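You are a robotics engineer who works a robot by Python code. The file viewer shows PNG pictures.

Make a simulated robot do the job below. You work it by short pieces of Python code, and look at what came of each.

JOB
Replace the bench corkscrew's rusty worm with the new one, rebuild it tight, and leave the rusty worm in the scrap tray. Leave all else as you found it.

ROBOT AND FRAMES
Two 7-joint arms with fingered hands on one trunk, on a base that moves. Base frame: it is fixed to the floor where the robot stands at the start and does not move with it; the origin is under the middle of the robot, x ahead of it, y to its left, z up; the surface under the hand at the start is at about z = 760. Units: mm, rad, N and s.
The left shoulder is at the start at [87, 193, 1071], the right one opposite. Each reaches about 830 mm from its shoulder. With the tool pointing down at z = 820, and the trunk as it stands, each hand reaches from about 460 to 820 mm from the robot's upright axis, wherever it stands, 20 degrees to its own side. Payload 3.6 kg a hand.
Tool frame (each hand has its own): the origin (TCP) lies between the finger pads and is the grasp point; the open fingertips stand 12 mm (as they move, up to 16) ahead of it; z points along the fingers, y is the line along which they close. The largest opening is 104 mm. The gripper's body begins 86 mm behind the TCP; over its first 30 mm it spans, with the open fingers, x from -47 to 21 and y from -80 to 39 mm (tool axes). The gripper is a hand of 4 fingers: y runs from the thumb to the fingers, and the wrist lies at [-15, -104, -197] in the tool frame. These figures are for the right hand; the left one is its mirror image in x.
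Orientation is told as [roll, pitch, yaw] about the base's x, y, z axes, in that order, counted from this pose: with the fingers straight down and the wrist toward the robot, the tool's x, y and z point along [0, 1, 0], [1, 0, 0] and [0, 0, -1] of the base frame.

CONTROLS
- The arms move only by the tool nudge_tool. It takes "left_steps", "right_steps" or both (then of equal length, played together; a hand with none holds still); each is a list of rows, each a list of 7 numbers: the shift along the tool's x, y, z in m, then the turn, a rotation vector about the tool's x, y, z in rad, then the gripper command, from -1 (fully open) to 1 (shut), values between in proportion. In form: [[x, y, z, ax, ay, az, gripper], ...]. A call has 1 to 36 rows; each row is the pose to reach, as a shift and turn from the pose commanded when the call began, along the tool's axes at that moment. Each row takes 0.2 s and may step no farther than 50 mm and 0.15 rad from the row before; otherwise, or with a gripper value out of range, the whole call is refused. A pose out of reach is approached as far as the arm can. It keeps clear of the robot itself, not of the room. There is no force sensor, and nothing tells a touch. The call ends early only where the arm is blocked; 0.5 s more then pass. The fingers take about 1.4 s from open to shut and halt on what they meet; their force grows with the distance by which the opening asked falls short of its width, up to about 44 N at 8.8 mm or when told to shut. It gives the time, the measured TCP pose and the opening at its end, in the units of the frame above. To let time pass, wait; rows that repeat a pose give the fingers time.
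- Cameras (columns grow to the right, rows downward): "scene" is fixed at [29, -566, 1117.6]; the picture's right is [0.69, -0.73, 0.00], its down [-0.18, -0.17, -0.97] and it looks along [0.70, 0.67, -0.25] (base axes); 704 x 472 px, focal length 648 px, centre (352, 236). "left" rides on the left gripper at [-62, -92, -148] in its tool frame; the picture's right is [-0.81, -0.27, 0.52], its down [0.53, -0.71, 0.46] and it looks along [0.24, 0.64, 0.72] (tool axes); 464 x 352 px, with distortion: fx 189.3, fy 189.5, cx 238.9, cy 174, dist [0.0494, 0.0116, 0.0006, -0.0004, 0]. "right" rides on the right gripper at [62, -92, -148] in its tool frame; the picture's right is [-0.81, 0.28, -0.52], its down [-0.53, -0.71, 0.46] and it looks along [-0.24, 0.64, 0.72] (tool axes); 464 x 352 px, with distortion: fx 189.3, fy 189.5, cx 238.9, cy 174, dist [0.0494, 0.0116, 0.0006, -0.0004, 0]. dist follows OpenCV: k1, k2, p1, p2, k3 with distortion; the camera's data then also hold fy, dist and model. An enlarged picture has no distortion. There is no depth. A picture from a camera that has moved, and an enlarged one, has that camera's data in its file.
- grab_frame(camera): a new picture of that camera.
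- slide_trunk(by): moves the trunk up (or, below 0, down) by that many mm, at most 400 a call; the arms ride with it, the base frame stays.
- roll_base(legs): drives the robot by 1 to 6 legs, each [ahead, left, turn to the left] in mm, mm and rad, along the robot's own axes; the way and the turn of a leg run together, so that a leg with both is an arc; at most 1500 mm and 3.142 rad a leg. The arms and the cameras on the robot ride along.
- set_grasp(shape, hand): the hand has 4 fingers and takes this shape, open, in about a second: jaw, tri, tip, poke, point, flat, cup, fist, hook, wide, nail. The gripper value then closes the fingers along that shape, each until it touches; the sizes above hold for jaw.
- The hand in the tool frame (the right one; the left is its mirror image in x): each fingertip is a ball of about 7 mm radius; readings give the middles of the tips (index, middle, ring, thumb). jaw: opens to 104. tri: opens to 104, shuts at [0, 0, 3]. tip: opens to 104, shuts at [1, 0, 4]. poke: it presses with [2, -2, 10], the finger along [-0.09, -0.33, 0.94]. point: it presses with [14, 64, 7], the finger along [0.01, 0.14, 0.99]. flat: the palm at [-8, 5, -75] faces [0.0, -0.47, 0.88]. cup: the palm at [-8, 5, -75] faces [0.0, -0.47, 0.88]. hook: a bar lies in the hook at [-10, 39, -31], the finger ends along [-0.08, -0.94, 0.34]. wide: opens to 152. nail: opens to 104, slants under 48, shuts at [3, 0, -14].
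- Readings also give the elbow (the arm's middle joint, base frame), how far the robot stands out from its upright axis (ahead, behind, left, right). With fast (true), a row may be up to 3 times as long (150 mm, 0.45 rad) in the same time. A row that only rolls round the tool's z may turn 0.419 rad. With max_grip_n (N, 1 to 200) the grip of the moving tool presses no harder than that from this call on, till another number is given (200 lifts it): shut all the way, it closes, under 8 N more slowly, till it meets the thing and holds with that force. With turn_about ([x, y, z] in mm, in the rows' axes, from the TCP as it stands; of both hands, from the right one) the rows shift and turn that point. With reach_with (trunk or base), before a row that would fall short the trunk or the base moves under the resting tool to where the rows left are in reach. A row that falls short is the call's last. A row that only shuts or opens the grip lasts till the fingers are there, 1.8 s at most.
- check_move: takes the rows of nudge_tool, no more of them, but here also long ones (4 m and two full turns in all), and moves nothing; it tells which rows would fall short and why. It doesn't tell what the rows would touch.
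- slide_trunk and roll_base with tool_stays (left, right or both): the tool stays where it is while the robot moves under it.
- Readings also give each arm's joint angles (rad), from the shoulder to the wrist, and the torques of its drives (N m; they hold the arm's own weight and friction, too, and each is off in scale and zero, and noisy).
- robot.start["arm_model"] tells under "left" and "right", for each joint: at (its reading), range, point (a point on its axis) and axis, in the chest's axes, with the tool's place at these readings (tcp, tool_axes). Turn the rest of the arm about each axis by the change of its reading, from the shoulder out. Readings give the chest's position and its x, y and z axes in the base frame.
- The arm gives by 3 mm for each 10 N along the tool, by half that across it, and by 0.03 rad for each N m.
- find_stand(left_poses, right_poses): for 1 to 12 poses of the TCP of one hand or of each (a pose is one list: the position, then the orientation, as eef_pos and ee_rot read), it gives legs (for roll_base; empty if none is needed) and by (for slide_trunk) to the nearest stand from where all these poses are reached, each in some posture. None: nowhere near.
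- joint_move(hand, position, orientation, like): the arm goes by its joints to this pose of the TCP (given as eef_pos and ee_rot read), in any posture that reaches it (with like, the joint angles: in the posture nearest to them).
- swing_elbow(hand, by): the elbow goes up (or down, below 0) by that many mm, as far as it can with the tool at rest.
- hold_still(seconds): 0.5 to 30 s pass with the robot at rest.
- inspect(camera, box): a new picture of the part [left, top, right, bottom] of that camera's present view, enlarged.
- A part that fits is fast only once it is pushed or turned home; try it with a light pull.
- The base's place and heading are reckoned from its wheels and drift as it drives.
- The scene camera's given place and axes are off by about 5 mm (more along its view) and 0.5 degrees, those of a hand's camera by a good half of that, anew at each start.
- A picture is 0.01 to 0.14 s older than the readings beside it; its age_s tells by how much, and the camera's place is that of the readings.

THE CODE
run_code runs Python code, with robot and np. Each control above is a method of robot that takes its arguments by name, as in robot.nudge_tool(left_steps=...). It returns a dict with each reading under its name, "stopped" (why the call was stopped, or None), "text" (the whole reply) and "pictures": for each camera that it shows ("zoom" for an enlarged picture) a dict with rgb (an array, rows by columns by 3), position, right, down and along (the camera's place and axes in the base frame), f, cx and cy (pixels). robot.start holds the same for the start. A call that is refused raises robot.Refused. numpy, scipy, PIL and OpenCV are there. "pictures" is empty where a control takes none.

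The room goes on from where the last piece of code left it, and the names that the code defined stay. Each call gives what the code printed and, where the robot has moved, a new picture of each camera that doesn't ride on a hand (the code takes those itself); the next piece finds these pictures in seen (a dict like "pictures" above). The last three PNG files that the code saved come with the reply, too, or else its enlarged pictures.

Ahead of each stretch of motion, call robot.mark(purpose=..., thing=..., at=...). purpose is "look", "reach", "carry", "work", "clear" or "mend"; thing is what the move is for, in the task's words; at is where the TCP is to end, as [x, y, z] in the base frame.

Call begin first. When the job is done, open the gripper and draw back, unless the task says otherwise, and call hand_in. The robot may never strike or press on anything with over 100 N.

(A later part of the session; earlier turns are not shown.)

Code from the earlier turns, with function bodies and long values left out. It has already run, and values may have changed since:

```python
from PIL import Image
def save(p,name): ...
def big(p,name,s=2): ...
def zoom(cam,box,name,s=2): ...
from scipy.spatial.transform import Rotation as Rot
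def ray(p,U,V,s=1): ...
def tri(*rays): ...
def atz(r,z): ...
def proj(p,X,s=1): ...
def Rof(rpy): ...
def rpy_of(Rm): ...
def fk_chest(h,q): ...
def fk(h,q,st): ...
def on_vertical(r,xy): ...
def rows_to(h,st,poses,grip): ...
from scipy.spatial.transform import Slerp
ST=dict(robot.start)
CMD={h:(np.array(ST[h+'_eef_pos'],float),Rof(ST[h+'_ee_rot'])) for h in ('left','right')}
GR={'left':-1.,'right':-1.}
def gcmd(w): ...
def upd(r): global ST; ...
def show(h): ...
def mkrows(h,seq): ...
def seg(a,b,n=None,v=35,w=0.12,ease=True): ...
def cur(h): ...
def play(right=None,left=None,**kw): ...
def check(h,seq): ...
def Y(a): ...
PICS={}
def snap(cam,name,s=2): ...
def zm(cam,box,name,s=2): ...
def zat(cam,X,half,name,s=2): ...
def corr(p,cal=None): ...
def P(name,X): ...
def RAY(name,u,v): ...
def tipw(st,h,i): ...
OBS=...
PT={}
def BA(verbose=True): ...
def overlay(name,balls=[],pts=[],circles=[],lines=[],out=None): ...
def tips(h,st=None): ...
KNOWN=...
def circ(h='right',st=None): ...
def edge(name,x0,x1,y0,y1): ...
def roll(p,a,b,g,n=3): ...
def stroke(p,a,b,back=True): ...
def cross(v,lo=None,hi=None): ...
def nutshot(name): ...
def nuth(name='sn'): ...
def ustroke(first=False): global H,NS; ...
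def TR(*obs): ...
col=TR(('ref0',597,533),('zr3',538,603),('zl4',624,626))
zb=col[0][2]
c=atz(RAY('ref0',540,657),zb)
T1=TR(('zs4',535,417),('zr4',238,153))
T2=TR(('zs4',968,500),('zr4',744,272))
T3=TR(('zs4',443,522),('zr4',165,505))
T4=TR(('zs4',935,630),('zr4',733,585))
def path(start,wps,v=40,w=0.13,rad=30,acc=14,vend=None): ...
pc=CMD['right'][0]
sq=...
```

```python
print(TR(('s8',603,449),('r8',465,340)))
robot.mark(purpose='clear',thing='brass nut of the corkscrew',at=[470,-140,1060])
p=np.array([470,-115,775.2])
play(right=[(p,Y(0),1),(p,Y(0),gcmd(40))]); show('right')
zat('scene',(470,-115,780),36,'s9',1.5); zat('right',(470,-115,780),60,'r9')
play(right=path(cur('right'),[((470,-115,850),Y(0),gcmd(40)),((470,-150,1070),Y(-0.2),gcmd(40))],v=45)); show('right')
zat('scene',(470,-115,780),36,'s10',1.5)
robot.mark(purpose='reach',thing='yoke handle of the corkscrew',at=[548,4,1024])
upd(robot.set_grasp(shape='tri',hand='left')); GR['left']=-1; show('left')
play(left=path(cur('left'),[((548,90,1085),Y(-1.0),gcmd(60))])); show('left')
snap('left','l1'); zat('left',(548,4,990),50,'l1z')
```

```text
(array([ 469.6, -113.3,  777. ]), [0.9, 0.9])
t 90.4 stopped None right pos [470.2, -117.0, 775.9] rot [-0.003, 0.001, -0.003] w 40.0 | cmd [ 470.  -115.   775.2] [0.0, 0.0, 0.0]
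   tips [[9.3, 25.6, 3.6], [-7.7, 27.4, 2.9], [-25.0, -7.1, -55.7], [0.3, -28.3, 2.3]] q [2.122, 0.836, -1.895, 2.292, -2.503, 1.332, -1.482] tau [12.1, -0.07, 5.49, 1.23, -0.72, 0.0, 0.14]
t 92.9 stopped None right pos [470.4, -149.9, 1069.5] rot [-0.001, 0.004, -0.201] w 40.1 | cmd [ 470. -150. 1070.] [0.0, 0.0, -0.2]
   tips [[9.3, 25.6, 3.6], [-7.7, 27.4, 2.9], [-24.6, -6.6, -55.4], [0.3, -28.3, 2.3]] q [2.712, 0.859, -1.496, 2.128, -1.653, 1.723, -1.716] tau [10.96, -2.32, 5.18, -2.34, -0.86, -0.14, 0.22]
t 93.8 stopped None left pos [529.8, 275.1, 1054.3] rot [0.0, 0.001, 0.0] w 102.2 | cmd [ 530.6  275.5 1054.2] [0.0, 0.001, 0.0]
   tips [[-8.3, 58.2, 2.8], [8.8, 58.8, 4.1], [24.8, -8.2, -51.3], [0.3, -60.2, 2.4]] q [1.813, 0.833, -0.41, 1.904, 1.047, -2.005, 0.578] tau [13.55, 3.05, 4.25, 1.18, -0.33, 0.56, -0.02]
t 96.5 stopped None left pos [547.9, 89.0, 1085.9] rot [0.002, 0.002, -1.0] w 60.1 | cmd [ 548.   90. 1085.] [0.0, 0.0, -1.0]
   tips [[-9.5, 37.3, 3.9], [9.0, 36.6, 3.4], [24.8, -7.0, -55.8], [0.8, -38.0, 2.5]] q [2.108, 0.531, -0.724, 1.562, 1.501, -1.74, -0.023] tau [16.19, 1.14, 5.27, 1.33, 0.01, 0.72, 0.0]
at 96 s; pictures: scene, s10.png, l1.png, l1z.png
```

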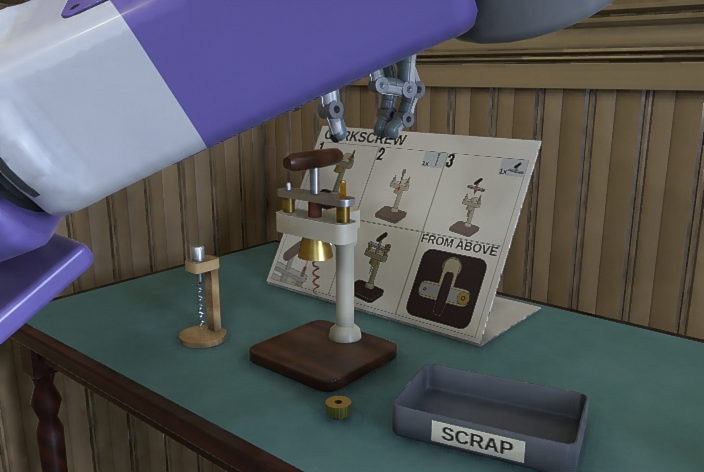

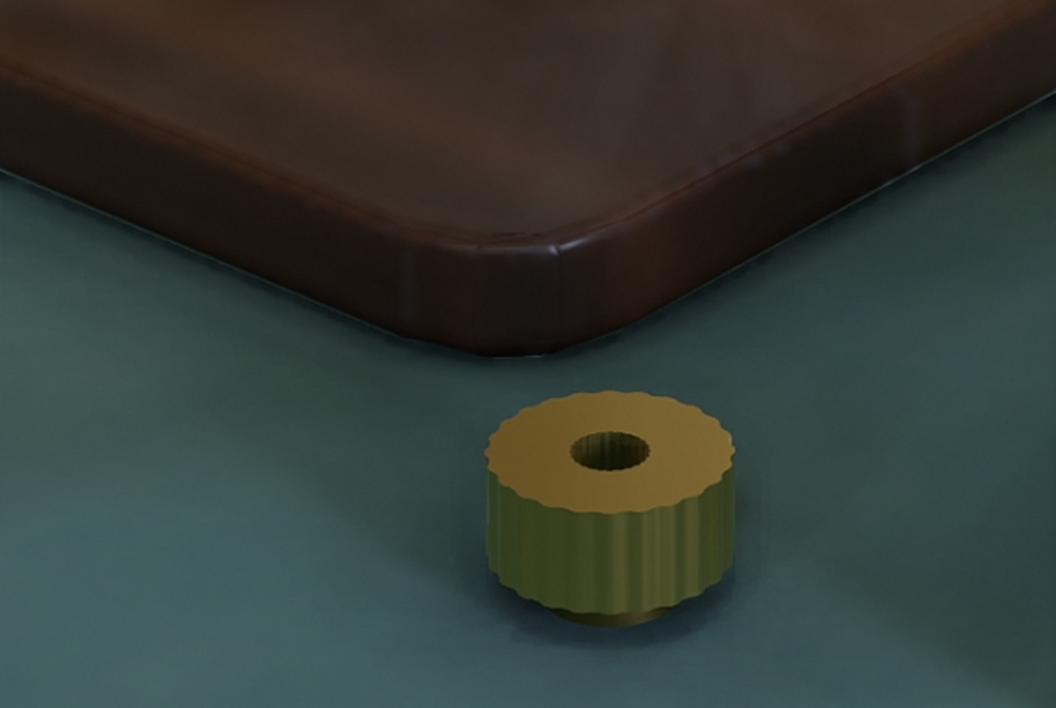

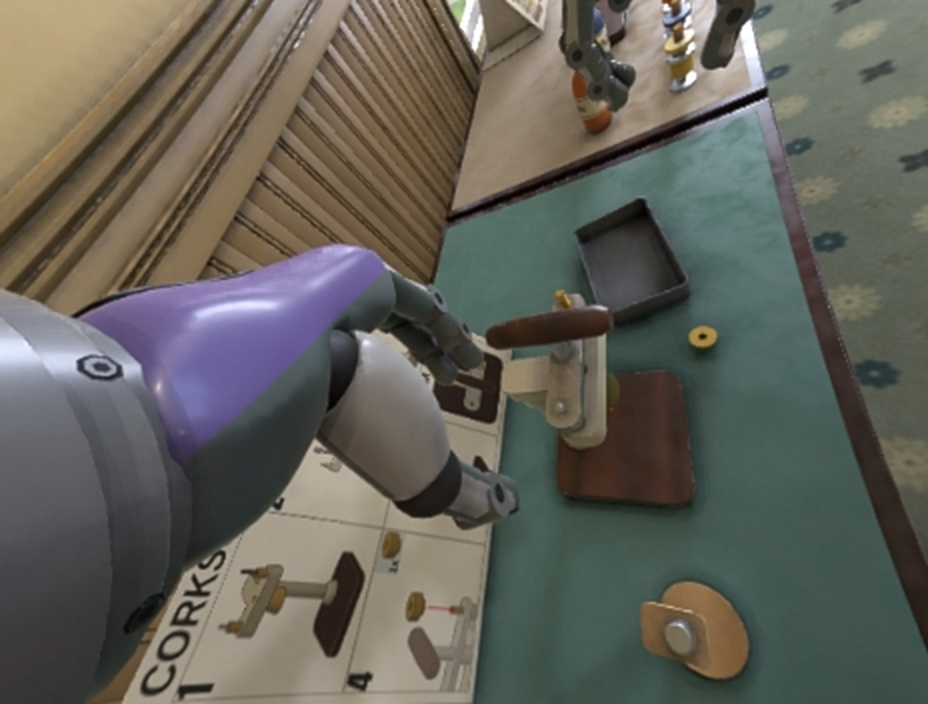

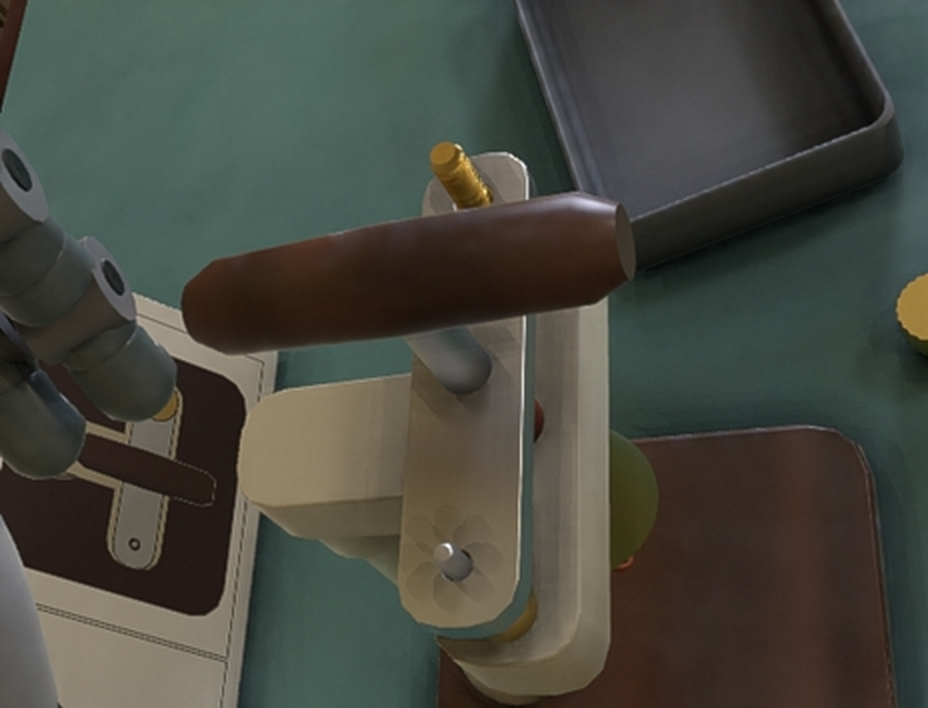

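```python
zat('left',PT['newtop'],30,'l1n'); zat('left',(470,-114,777),30,'l1m'); zat('right',(470,-114,777),30,'r10m')
a=np.hstack([np.asarray(PICS[n]['rgb'])[:,82:382] for n in ('l1n','l1m','r10m')]); Image.fromarray(a.astype(np.uint8)).resize((1800,704),Image.LANCZOS).save('cmp.png')
zat('right',(548,4,990),45,'r10z'); zat('scene',(548,4,990),40,'s11',1.5)
```

```text
at 96 s; pictures: cmp.png, r10z.png, s11.png
```

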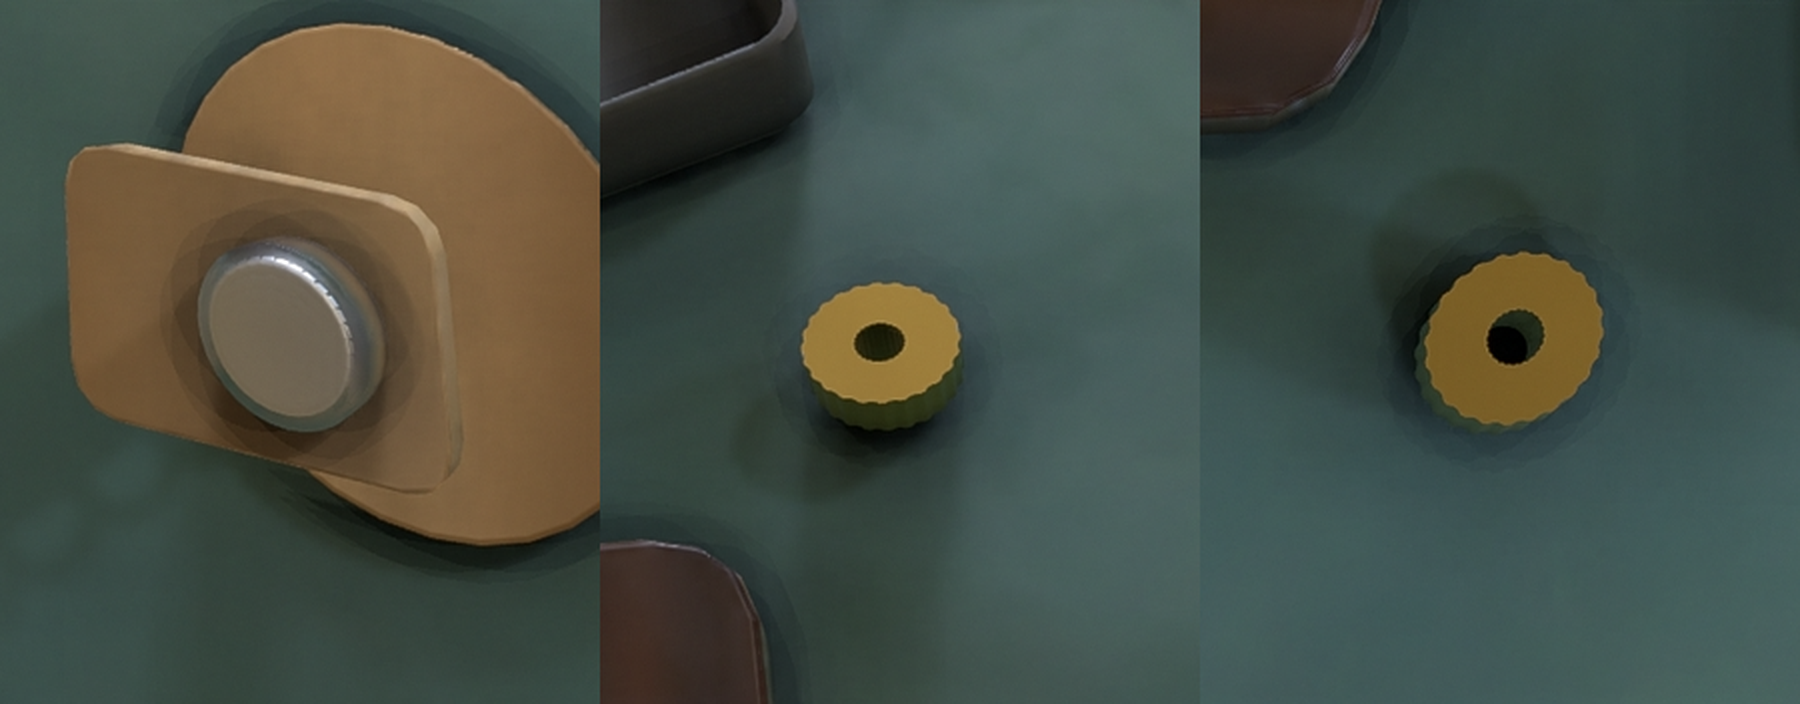

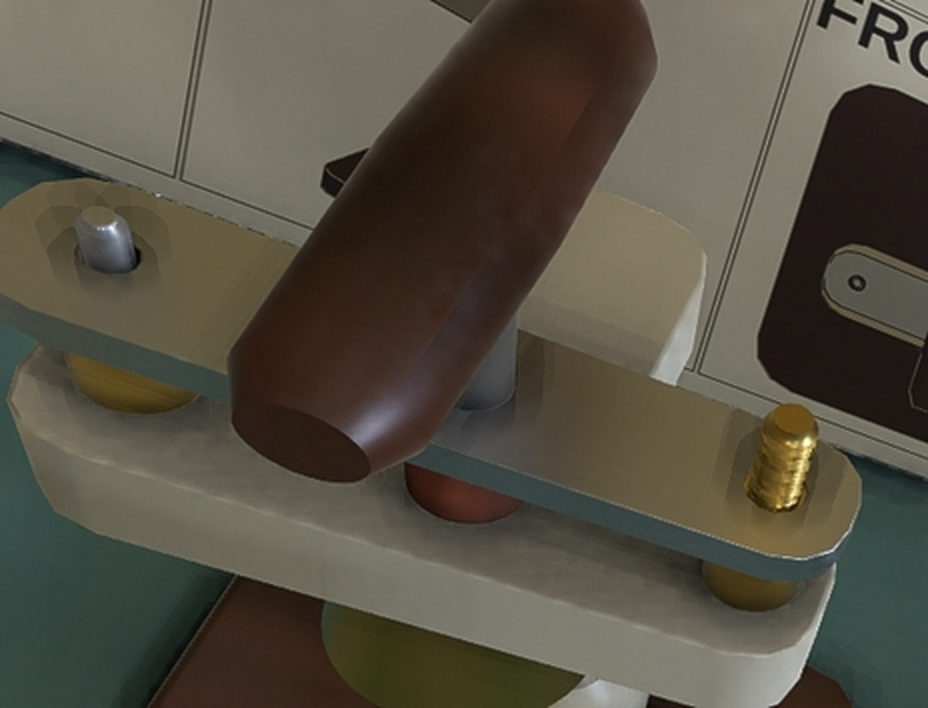

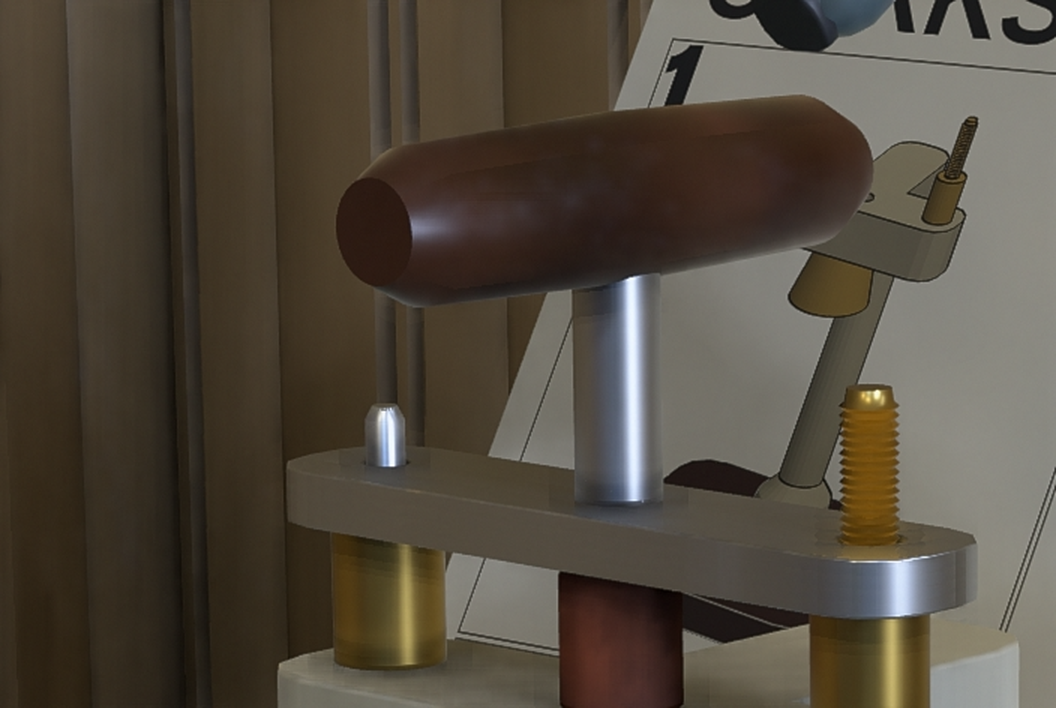

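```python
OBS['stud']+=[('l1z',444,154),('r10z',791,419),('s11',869,387)]
OBS['pintop']+=[('l1z',443,551),('r10z',98,216),('s11',384,405)]
OBS['pinbase']+=[('r10z',108,256),('s11',386,462)]
OBS['hnear']+=[('l1z',625,241),('r10z',301,442),('s11',374,232)]
OBS['newtop']+=[('l1n',279+164,339)]
OBS['nutT']=[('s10',610,451),('l1m',880-600+164,342),('r10m',1515-1200+164,337)]
KNOWN+=[('l1z',133,378,tipw(ST,'left',0),1.0),('l1z',42,434,tipw(ST,'left',1),1.0)]
BA()
```

```text
scene [-7.4 -2.6 -1.3] [0.47, -0.27, -0.04]
left [ 2.1  0.3 -0.4] [-0.12, 0.38, 0.19]
right [-2.2  2.8 -0.7] [-0.11, 0.02, 0.22]
stud [551.4 -41.1 998.9] sd [0.4 0.3 0.4] [('s1a', [-0.1, 0.0]), ('r1z', [-0.1, -0.2]), ('zr3', [-0.0, -0.2]), ('r2z', [-0.2, 0.3]), ('r2g', [0.4, -1.0]), ('l1z', [0.3, -0.4]), ('r10z', [0.1, 0.1]), ('s11', [-0.1, 0.1])]
nut [551.1 -41.4 995.8] sd [0.4 0.4 0.4] [('s1a', [-0.1, 0.1]), ('r1z', [0.0, 0.2]), ('zr3', [-0.1, -0.3]), ('r2z', [-0.2, 0.3]), ('r2g', [0.4, -0.6])]
pintop [545.4  48.5 987.2] sd [0.4 0.4 0.5] [('s1a', [0.2, -0.1]), ('r1z', [0.3, 0.2]), ('zr3', [-0.1, -1.2]), ('zl4', [-0.3, 0.1]), ('r2z', [-0.3, 1.0]), ('l1z', [0.1, 0.3]), ('r10z', [0.6, 0.3]), ('s11', [0.1, -0.2])]
pinbase [545.8  48.7 978.8] sd [0.4 0.4 0.5] [('s1a', [0.1, 0.1]), ('r1z', [0.2, 0.0]), ('zr3', [-0.1, -0.6]), ('zl4', [-0.0, -0.3]), ('r2z', [-0.5, 0.9]), ('r10z', [0.5, -0.2]), ('s11', [0.1, 0.1])]
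hnear [ 503.8    1.  1020.1] sd [0.4 0.4 0.4] [('s1a', [0.2, -0.3]), ('r1z', [-0.2, -0.3]), ('zr3', [0.2, 0.5]), ('l1z', [0.6, 0.5]), ('r10z', [-0.0, 0.1]), ('s11', [0.1, -0.0])]
cTL [ 849.   303.9 1025.8] sd [3.1 2.5 1.7] [('s1c', [-0.0, 0.0]), ('zl1', [-0.1, -0.2])]
cTR [ 881.9 -111.9 1025.4] sd [1.9 1.  1. ] [('s1c', [0.1, -0.1]), ('zr2', [0.5, -1.5]), ('r2', [-0.9, 1.4])]
cBR [ 733.3 -122.2  763. ] sd [1.8 1.3 1.5] [('zs4', [0.0, -0.1]), ('r1', [1.8, 0.4]), ('zr2', [1.5, -0.9]), ('r2', [-2.7, 1.6])]
cBL [701.  294.5 766.8] sd [2.3 2.2 2.4] [('zs4', [0.3, -0.1]), ('zr2', [-0.1, -0.8]), ('zl1', [0.5, 1.7])]
newtop [487.1 169.5 894.4] sd [0.4 0.3 1. ] [('zs1', [-0.2, 0.0]), ('zl3', [0.1, 0.0]), ('l1n', [-0.2, -0.0])]
cardpin [749.  -14.3 812.9] sd [1.2 0.7 1.3] [('zs4', [0.0, 0.3]), ('r1z', [-0.3, -0.1]), ('zl4', [0.1, -0.4])]
cardnut [752.8 -78.  812.9] sd [1.2 0.7 1.2] [('zs4', [-0.2, 0.2]), ('zl4', [-0.1, -0.2]), ('r1z', [0.0, -0.0])]
nut7 [ 468.8 -114.3  789.9] sd [0.7 0.5 0.9] [('s7', [-0.1, 0.1]), ('r7', [0.3, -0.2])]
nutT [ 469.5 -113.9  777.2] sd [0.6 0.6 0.8] [('s10', [0.2, -0.1]), ('l1m', [0.2, 0.5]), ('r10m', [-0.2, 0.4])]
[('known', 's2b', [-1.5, 0.3]), ('known', 's2b', [0.0, 0.1]), ('known', 's2b', [-0.4, 0.0]), ('known', 'r2g', [-0.9, -0.8]), ('known', 'r2g', [-0.6, -0.4]), ('known', 'r2g', [-0.1, 0.6]), ('known', 'l1z', [-0.7, -1.8]), ('known', 'l1z', [-1.5, -0.5])]
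at 96 s; pictures: none, as the robot has not moved
```

```python
FY=0.0645; YL=-np.pi/2+FY
play(left=path(cur('left'),[((548.8,4.5,1062),Y(YL),gcmd(50)),((548.8,4.5,1022),Y(YL),gcmd(42))],rad=15,acc=10)); show('left')
zat('scene',(548,4,1005),40,'s12',1.5)
play(left=[(CMD['left'][0],CMD['left'][1],1.0)],max_grip_n=25); show('left')
zat('scene',(548,4,1005),40,'s13',1.5); zat('left',(548,4,1000),70,'l13')
```

```text
t 98.8 stopped None left pos [547.9, 4.6, 1023.4] rot [-0.001, 0.004, -1.505] w 42.8 | cmd [ 548.8    4.5 1022. ] [0.0, 0.0, -1.506]
   tips [[-9.8, 28.1, 3.8], [8.6, 28.0, 4.1], [25.0, -6.7, -54.9], [0.5, -29.2, 3.2]] q [2.028, 0.319, -0.794, 1.386, 1.592, -1.689, -0.466] tau [17.89, 0.79, 5.6, 2.48, 0.28, 0.55, 0.01]
t 100.9 stopped None left pos [547.7, 4.6, 1023.4] rot [-0.001, 0.003, -1.503] w 17.8 | cmd [ 548.8    4.5 1022. ] [0.0, 0.0, -1.506]
   tips [[-7.1, 16.0, 4.1], [10.6, 16.4, 2.3], [25.3, -7.2, -62.0], [-0.3, -15.1, 1.7]] q [2.028, 0.319, -0.794, 1.386, 1.592, -1.689, -0.466] tau [18.54, 0.0, 5.26, 1.74, 0.28, 0.5, -0.02]
at 101 s; pictures: scene, s12.png, s13.png, l13.png
```

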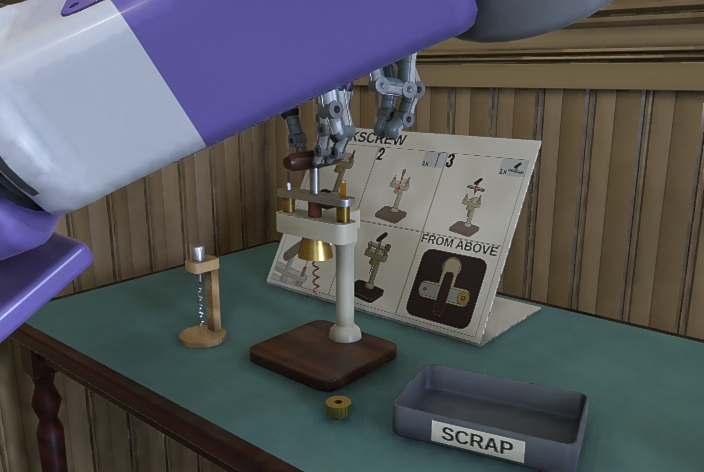

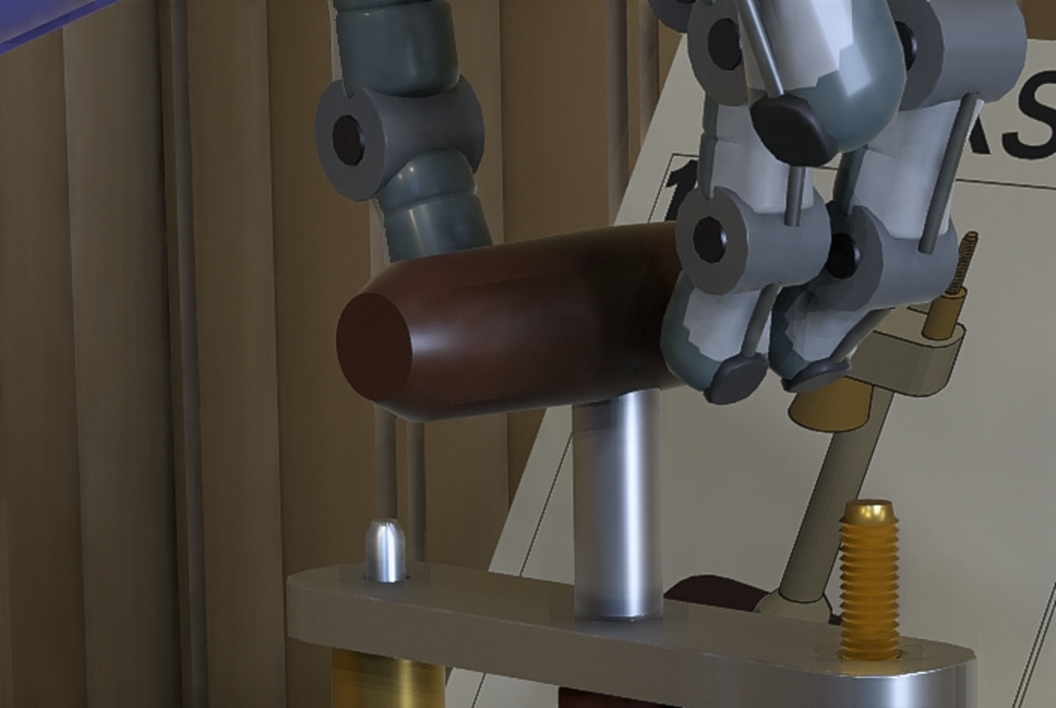

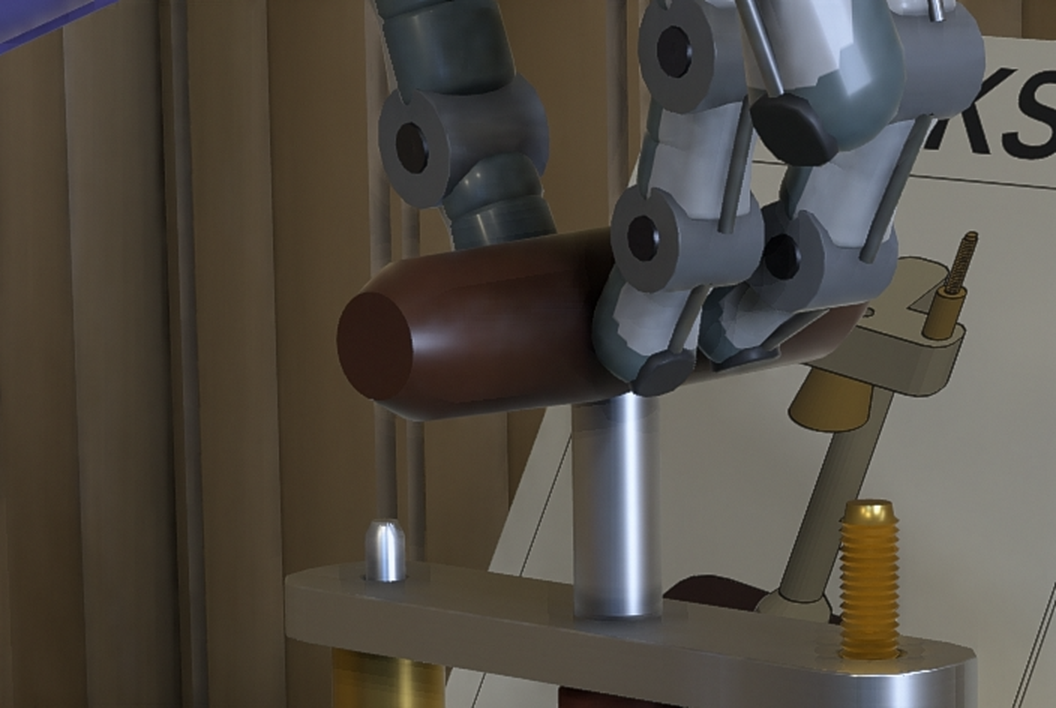

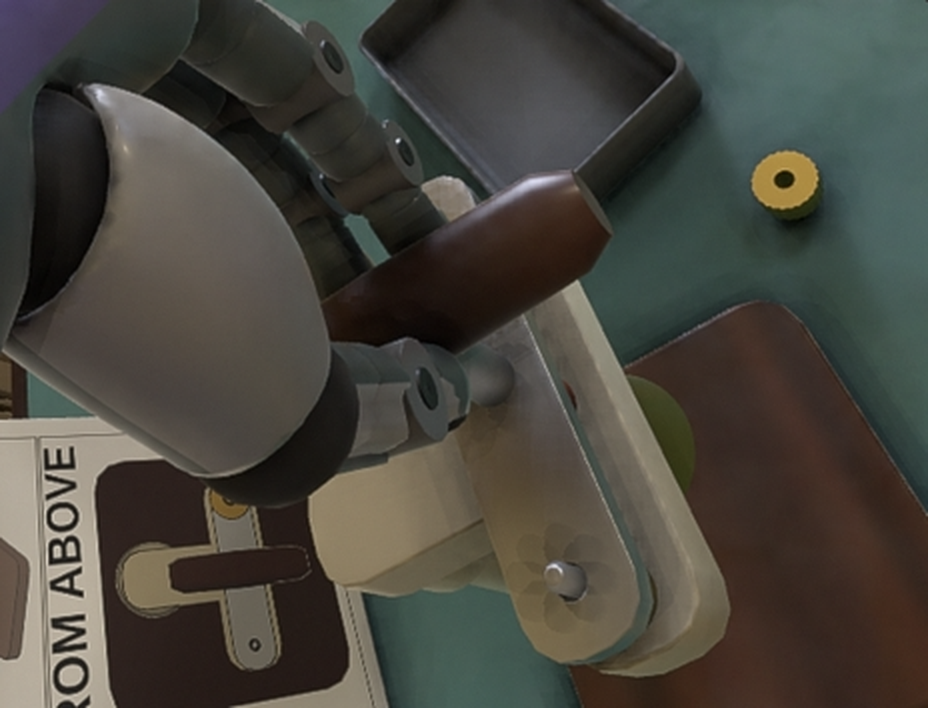

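```python
YOKE_ON=dict(ST); YOKE_CMD=CMD['left']
robot.mark(purpose='carry',thing='yoke with handle',at=[548,4,1060])
pc=CMD['left'][0]
play(left=[(pc+[0,0,z],Y(YL),1) for z in (2,5,9,14)]); show('left')
zat('scene',(548,4,990),40,'s14',1.5)
```

```text
t 102.1 stopped None left pos [548.2, 4.0, 1035.7] rot [-0.001, 0.005, -1.504] w 17.1 | cmd [ 548.8    4.5 1036. ] [0.0, 0.0, -1.506]
   tips [[-8.0, 15.0, 3.9], [10.6, 16.4, 2.3], [24.7, -5.2, -66.0], [-0.3, -16.1, 1.8]] q [2.056, 0.305, -0.787, 1.356, 1.599, -1.707, -0.468] tau [19.59, -0.27, 6.14, 2.13, 0.44, 0.81, 0.03]
at 102 s; pictures: scene, s14.png
```

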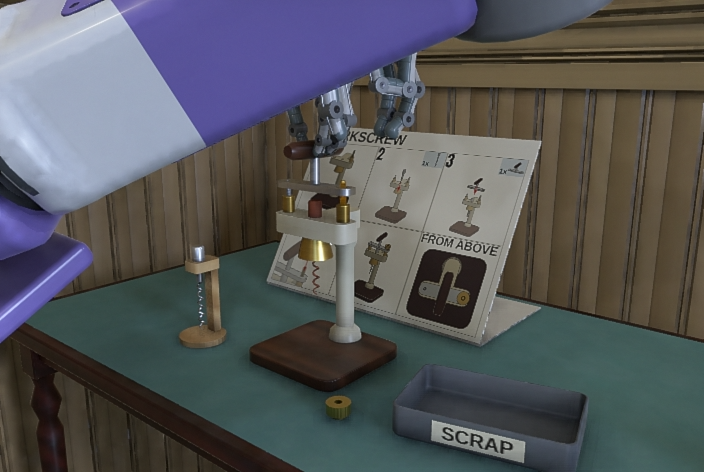

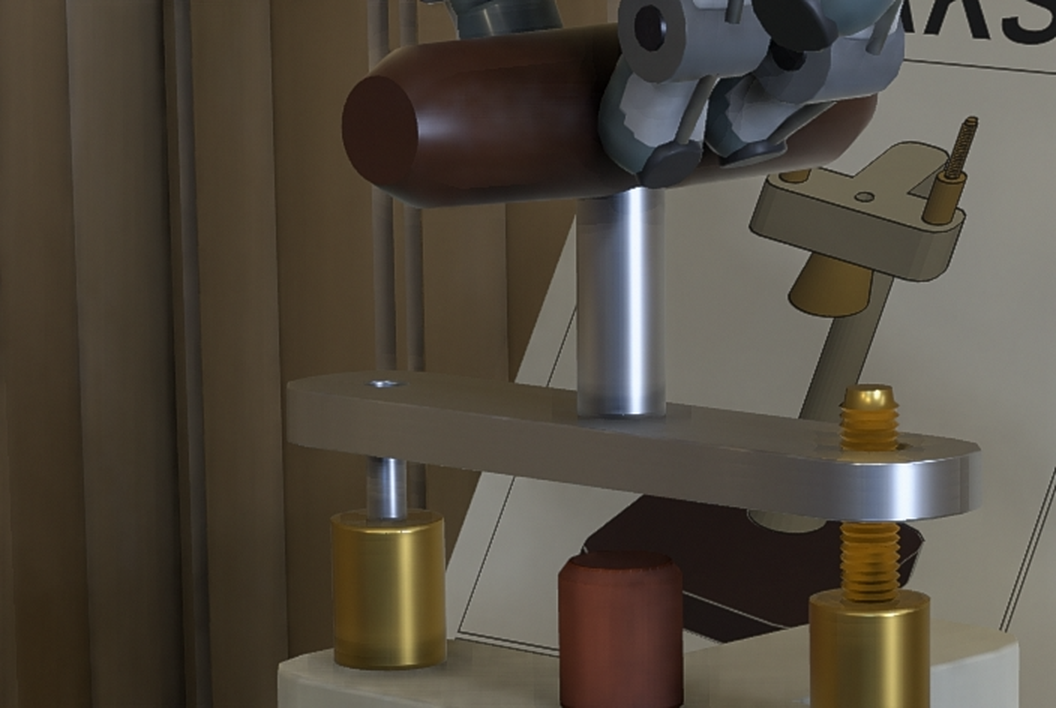

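```python
play(left=[(pc+[0,0,z],Y(YL),1) for z in (19,26,34,40)]); show('left')
YOKE_UP=dict(ST)
zat('scene',(548,4,1005),40,'s15',1.5); zat('right',(548,4,1000),45,'r15'); zat('left',(548,4,1020),70,'l15')
park=path(cur('left'),[((549,10,1078),Y(YL),1),((560,320,1080),Y(YL+0.3),1)],v=40,acc=10,rad=15)
print(check('left',park))
```

```text
t 103.3 stopped None left pos [548.4, 4.4, 1060.7] rot [0.001, 0.001, -1.504] w 17.1 | cmd [ 548.8    4.5 1062. ] [0.0, 0.0, -1.506]
   tips [[-8.0, 15.0, 3.9], [10.6, 16.4, 2.3], [24.7, -5.2, -66.0], [-0.3, -16.1, 1.8]] q [2.114, 0.286, -0.773, 1.302, 1.614, -1.742, -0.466] tau [18.62, 0.2, 5.58, 2.32, 0.36, 0.72, 0.0]
every row is in reach
left fingertips at the last pose, as now bent (base frame): [[557.0, 303.0, 1076.0], [575.0, 309.0, 1077.0], [581.0, 334.0, 1146.0], [554.0, 335.0, 1078.0]]
at 103 s; pictures: scene, s15.png, r15.png, l15.png
```

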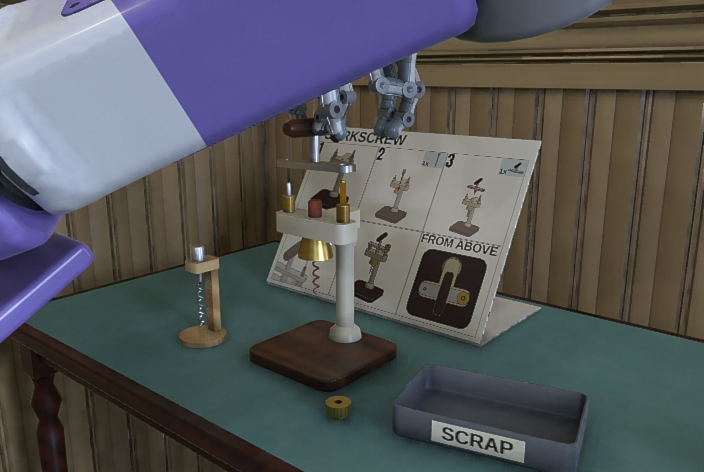

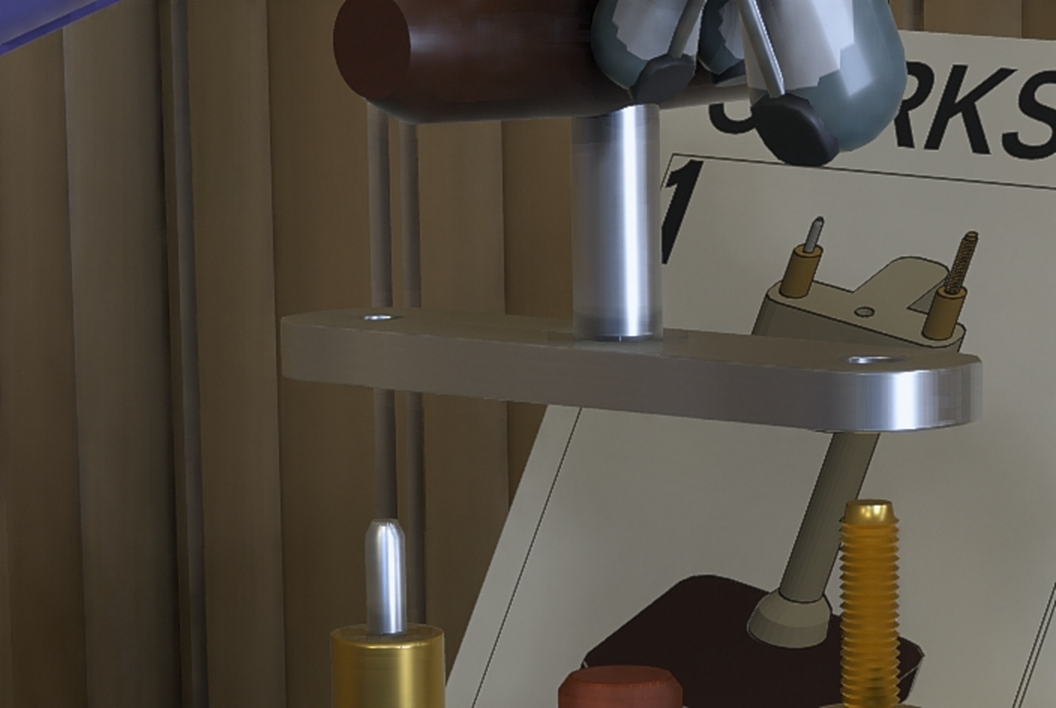

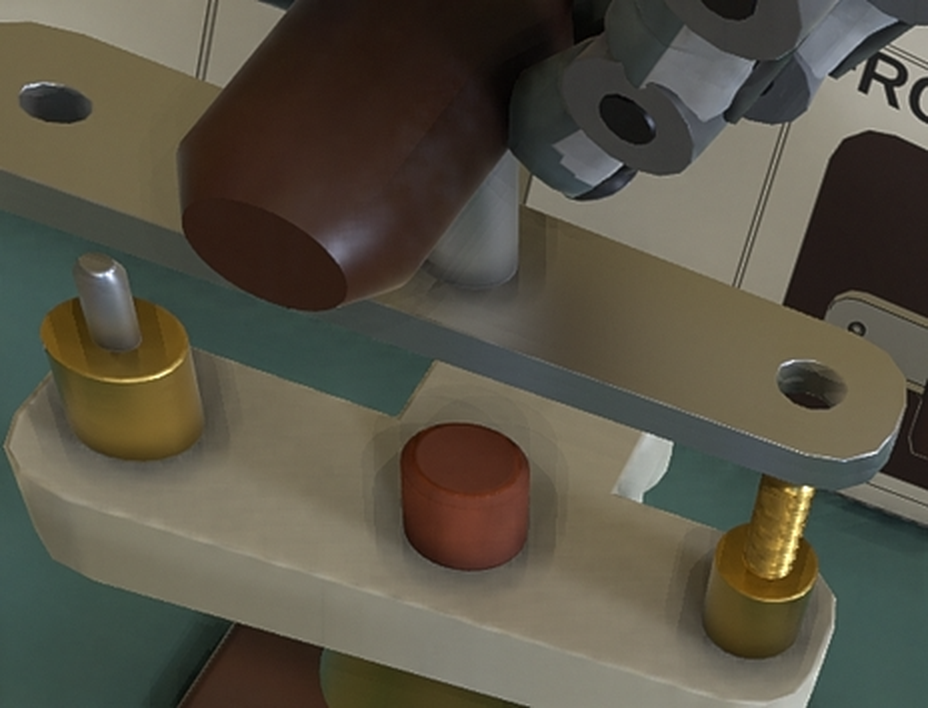

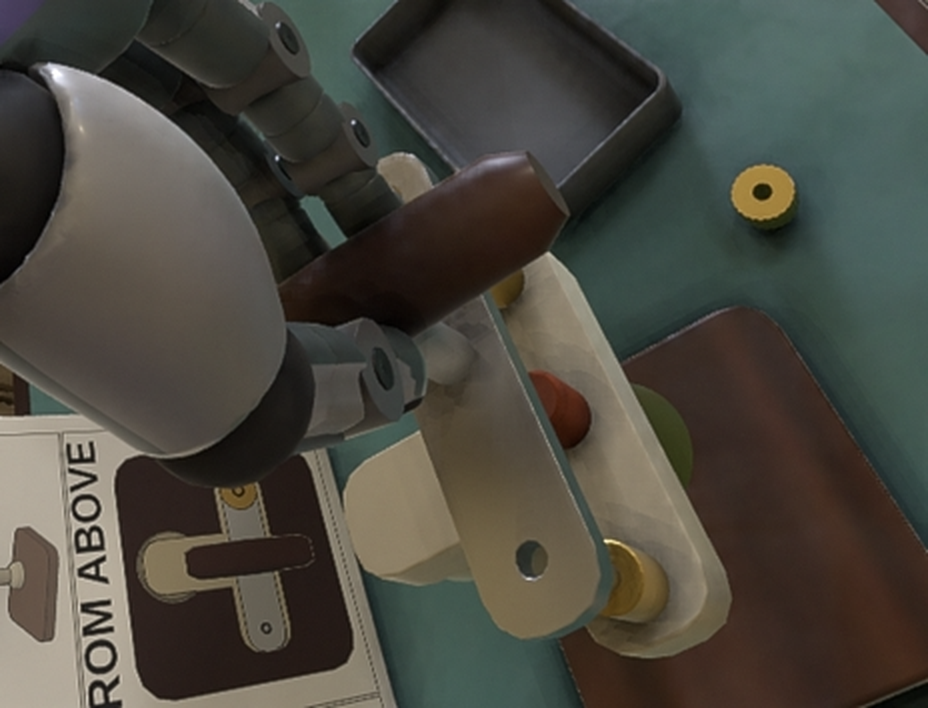

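```python
OBS['rusty']=[('r15',466,455),('s15',621,674)]
OBS['hpin15']=[('s15',380,317),('r15',56,103),('l15',531,560)]
OBS['hstud15']=[('s15',876,360),('r15',812,384)]
OBS['pintop']+=[('r15',95,264)]
OBS['nutT']+=[('l15',763,192),('l13',785,179)]
BA(False)
for k in ('rusty','hpin15','hstud15','pintop','stud','nutT'): print(k,PT[k])
robot.mark(purpose='carry',thing='yoke with handle',at=[560,320,1080])
play(left=park); show('left')
snap('right','r16'); zat('right',PT['rusty'],25,'r16z'); zat('scene',(548,4,975),40,'s16',1.5)
print('orange base',TR(('l1',598,124),('R0',298,249)), 'spool',TR(('l1',682,84),('R0',298,300)))
print('table right end',atz(RAY('l1',448,222),761),atz(RAY('l1',760,100),761))
```

```text
rusty [549.1   3.8 970.6]
hpin15 [ 545.7   48.3 1016.2]
hstud15 [ 553.3  -40.9 1017.4]
pintop [545.1  48.1 987.4]
stud [551.3 -41.4 998.9]
nutT [ 469.5 -114.2  777.3]
t 106.2 stopped None left pos [559.6, 321.2, 1079.3] rot [-0.001, -0.003, -1.212] w 17.2 | cmd [ 560.  320. 1080.] [0.0, 0.0, -1.206]
   tips [[-8.0, 15.0, 3.9], [10.6, 16.4, 2.3], [25.6, -4.0, -66.1], [0.6, -15.8, 2.3]] q [2.229, 0.86, -0.846, 1.061, 1.784, -1.878, -0.834] tau [16.56, -0.67, 4.81, 2.06, 0.54, 0.4, -0.03]
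orange base (array([ 640.4, -619.9,  758. ]), [5.2, 5.2]) spool (array([ 496.4, -646.1,  746.8]), [1.1, 1.1])
table right end [ 963.8 -469.6  761. ] [ 396.  -508.5  761. ]
at 106 s; pictures: scene, r16.png, r16z.png, s16.png
```

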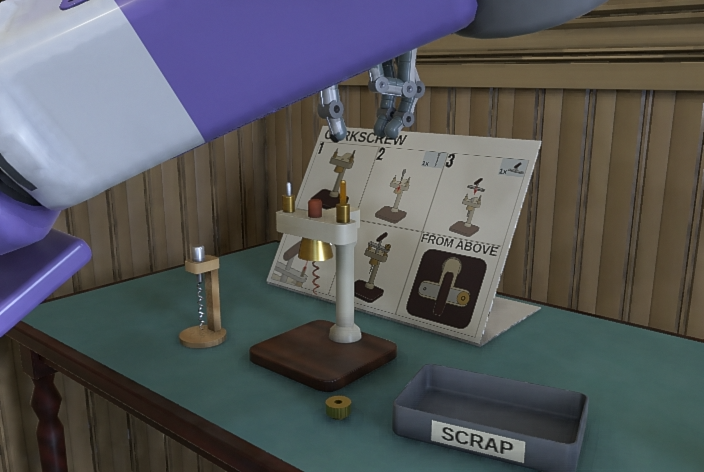

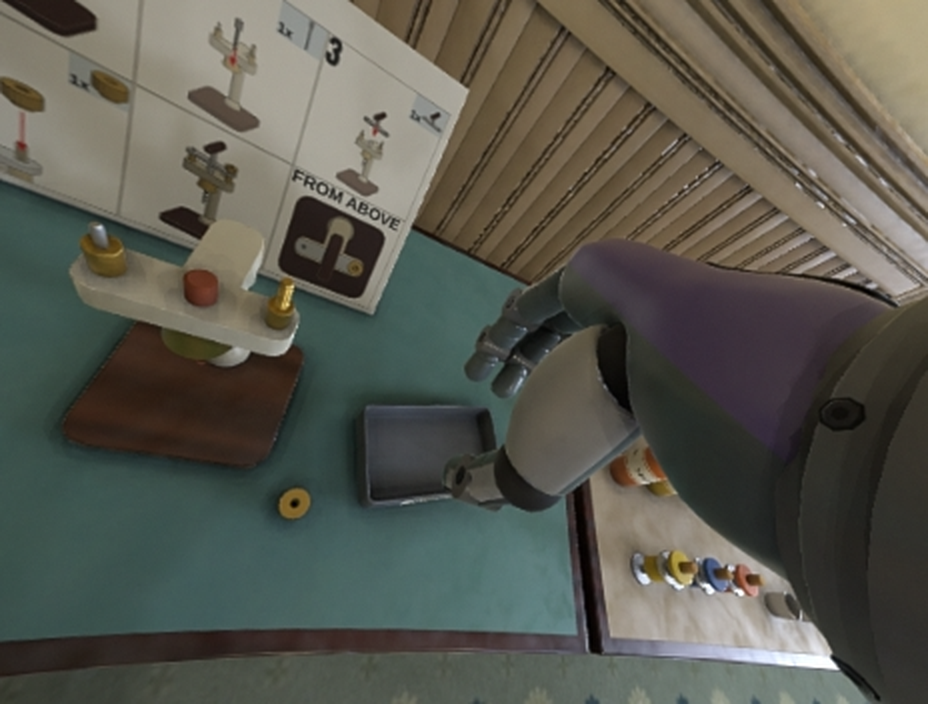

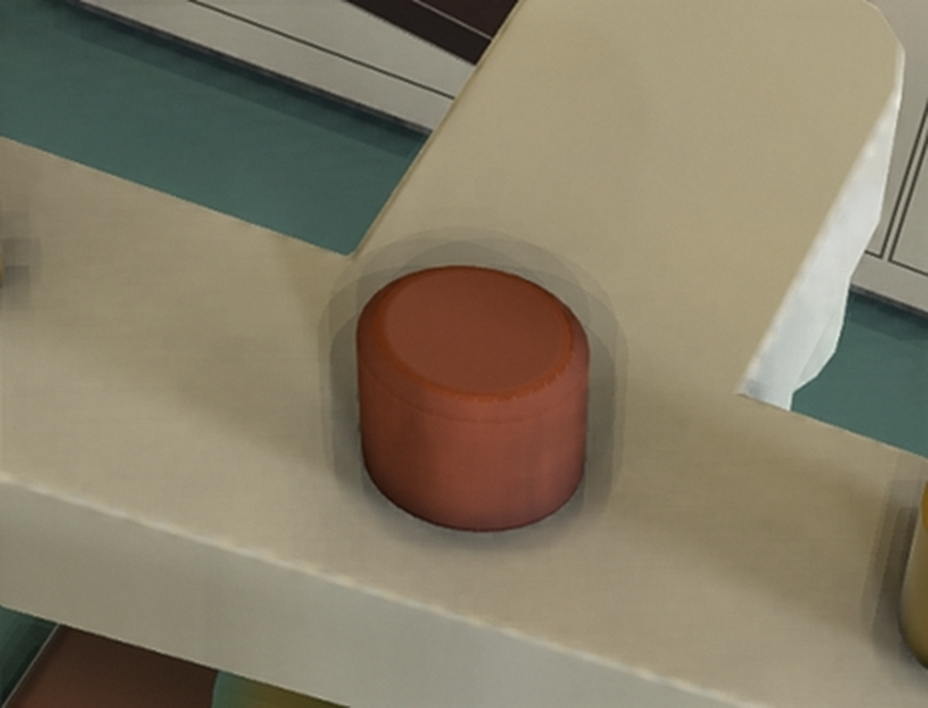

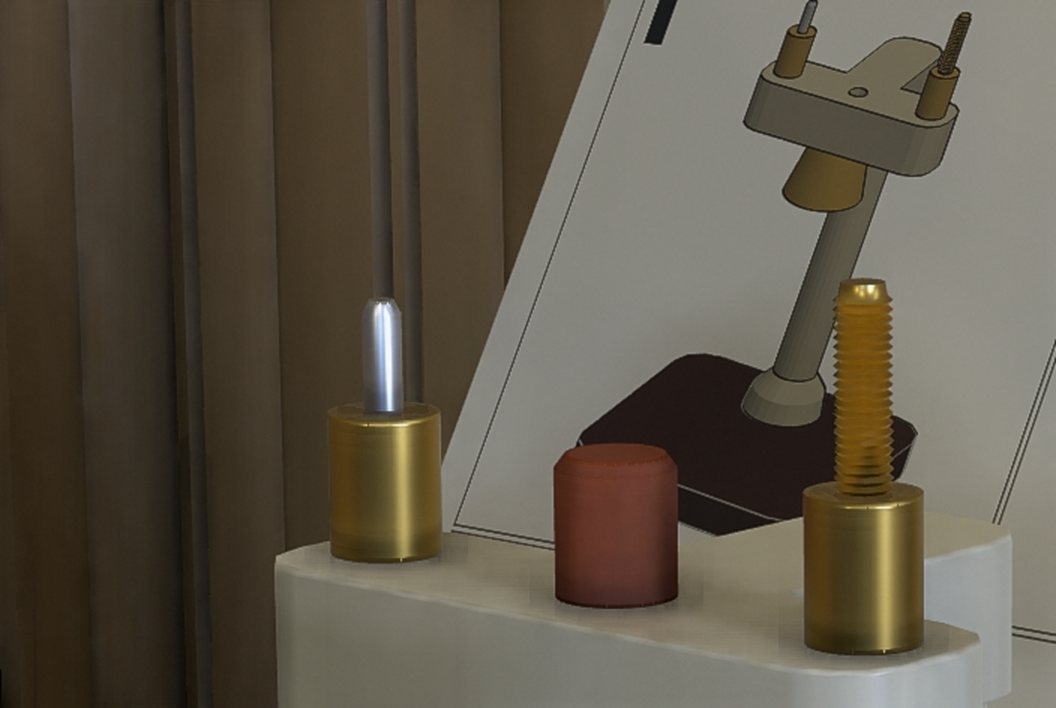

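```python
OBS['rusty']=[('r15',466,455),('s16',616,454),('r16z',476,329)]
BA(False); print(PT['rusty'])
robot.mark(purpose='reach',thing='rusty worm',at=[549,4,966])
play(right=path(cur('right'),[((548.8,4.6,1035),Y(FY),gcmd(34)),((548.8,4.6,966.5),Y(FY),gcmd(30))],rad=25,acc=11)); show('right')
zat('scene',(548,4,975),40,'s17',1.5); zat('right',PT['rusty'],45,'r17')
```

```text
[548.9   3.5 970.4]
t 108.5 stopped None right pos [548.4, 3.6, 967.2] rot [-0.003, -0.004, 0.061] w 31.3 | cmd [548.8   4.6 966.5] [0.0, 0.0, 0.064]
   tips [[8.5, 21.8, 4.2], [-9.3, 23.0, 4.2], [-25.3, -7.2, -56.9], [-0.4, -23.3, 3.0]] q [2.48, 0.428, -1.637, 1.841, -1.918, 1.424, -1.751] tau [14.8, 0.89, 6.11, -1.2, -0.76, -0.09, 0.1]
at 109 s; pictures: scene, s17.png, r17.png
```

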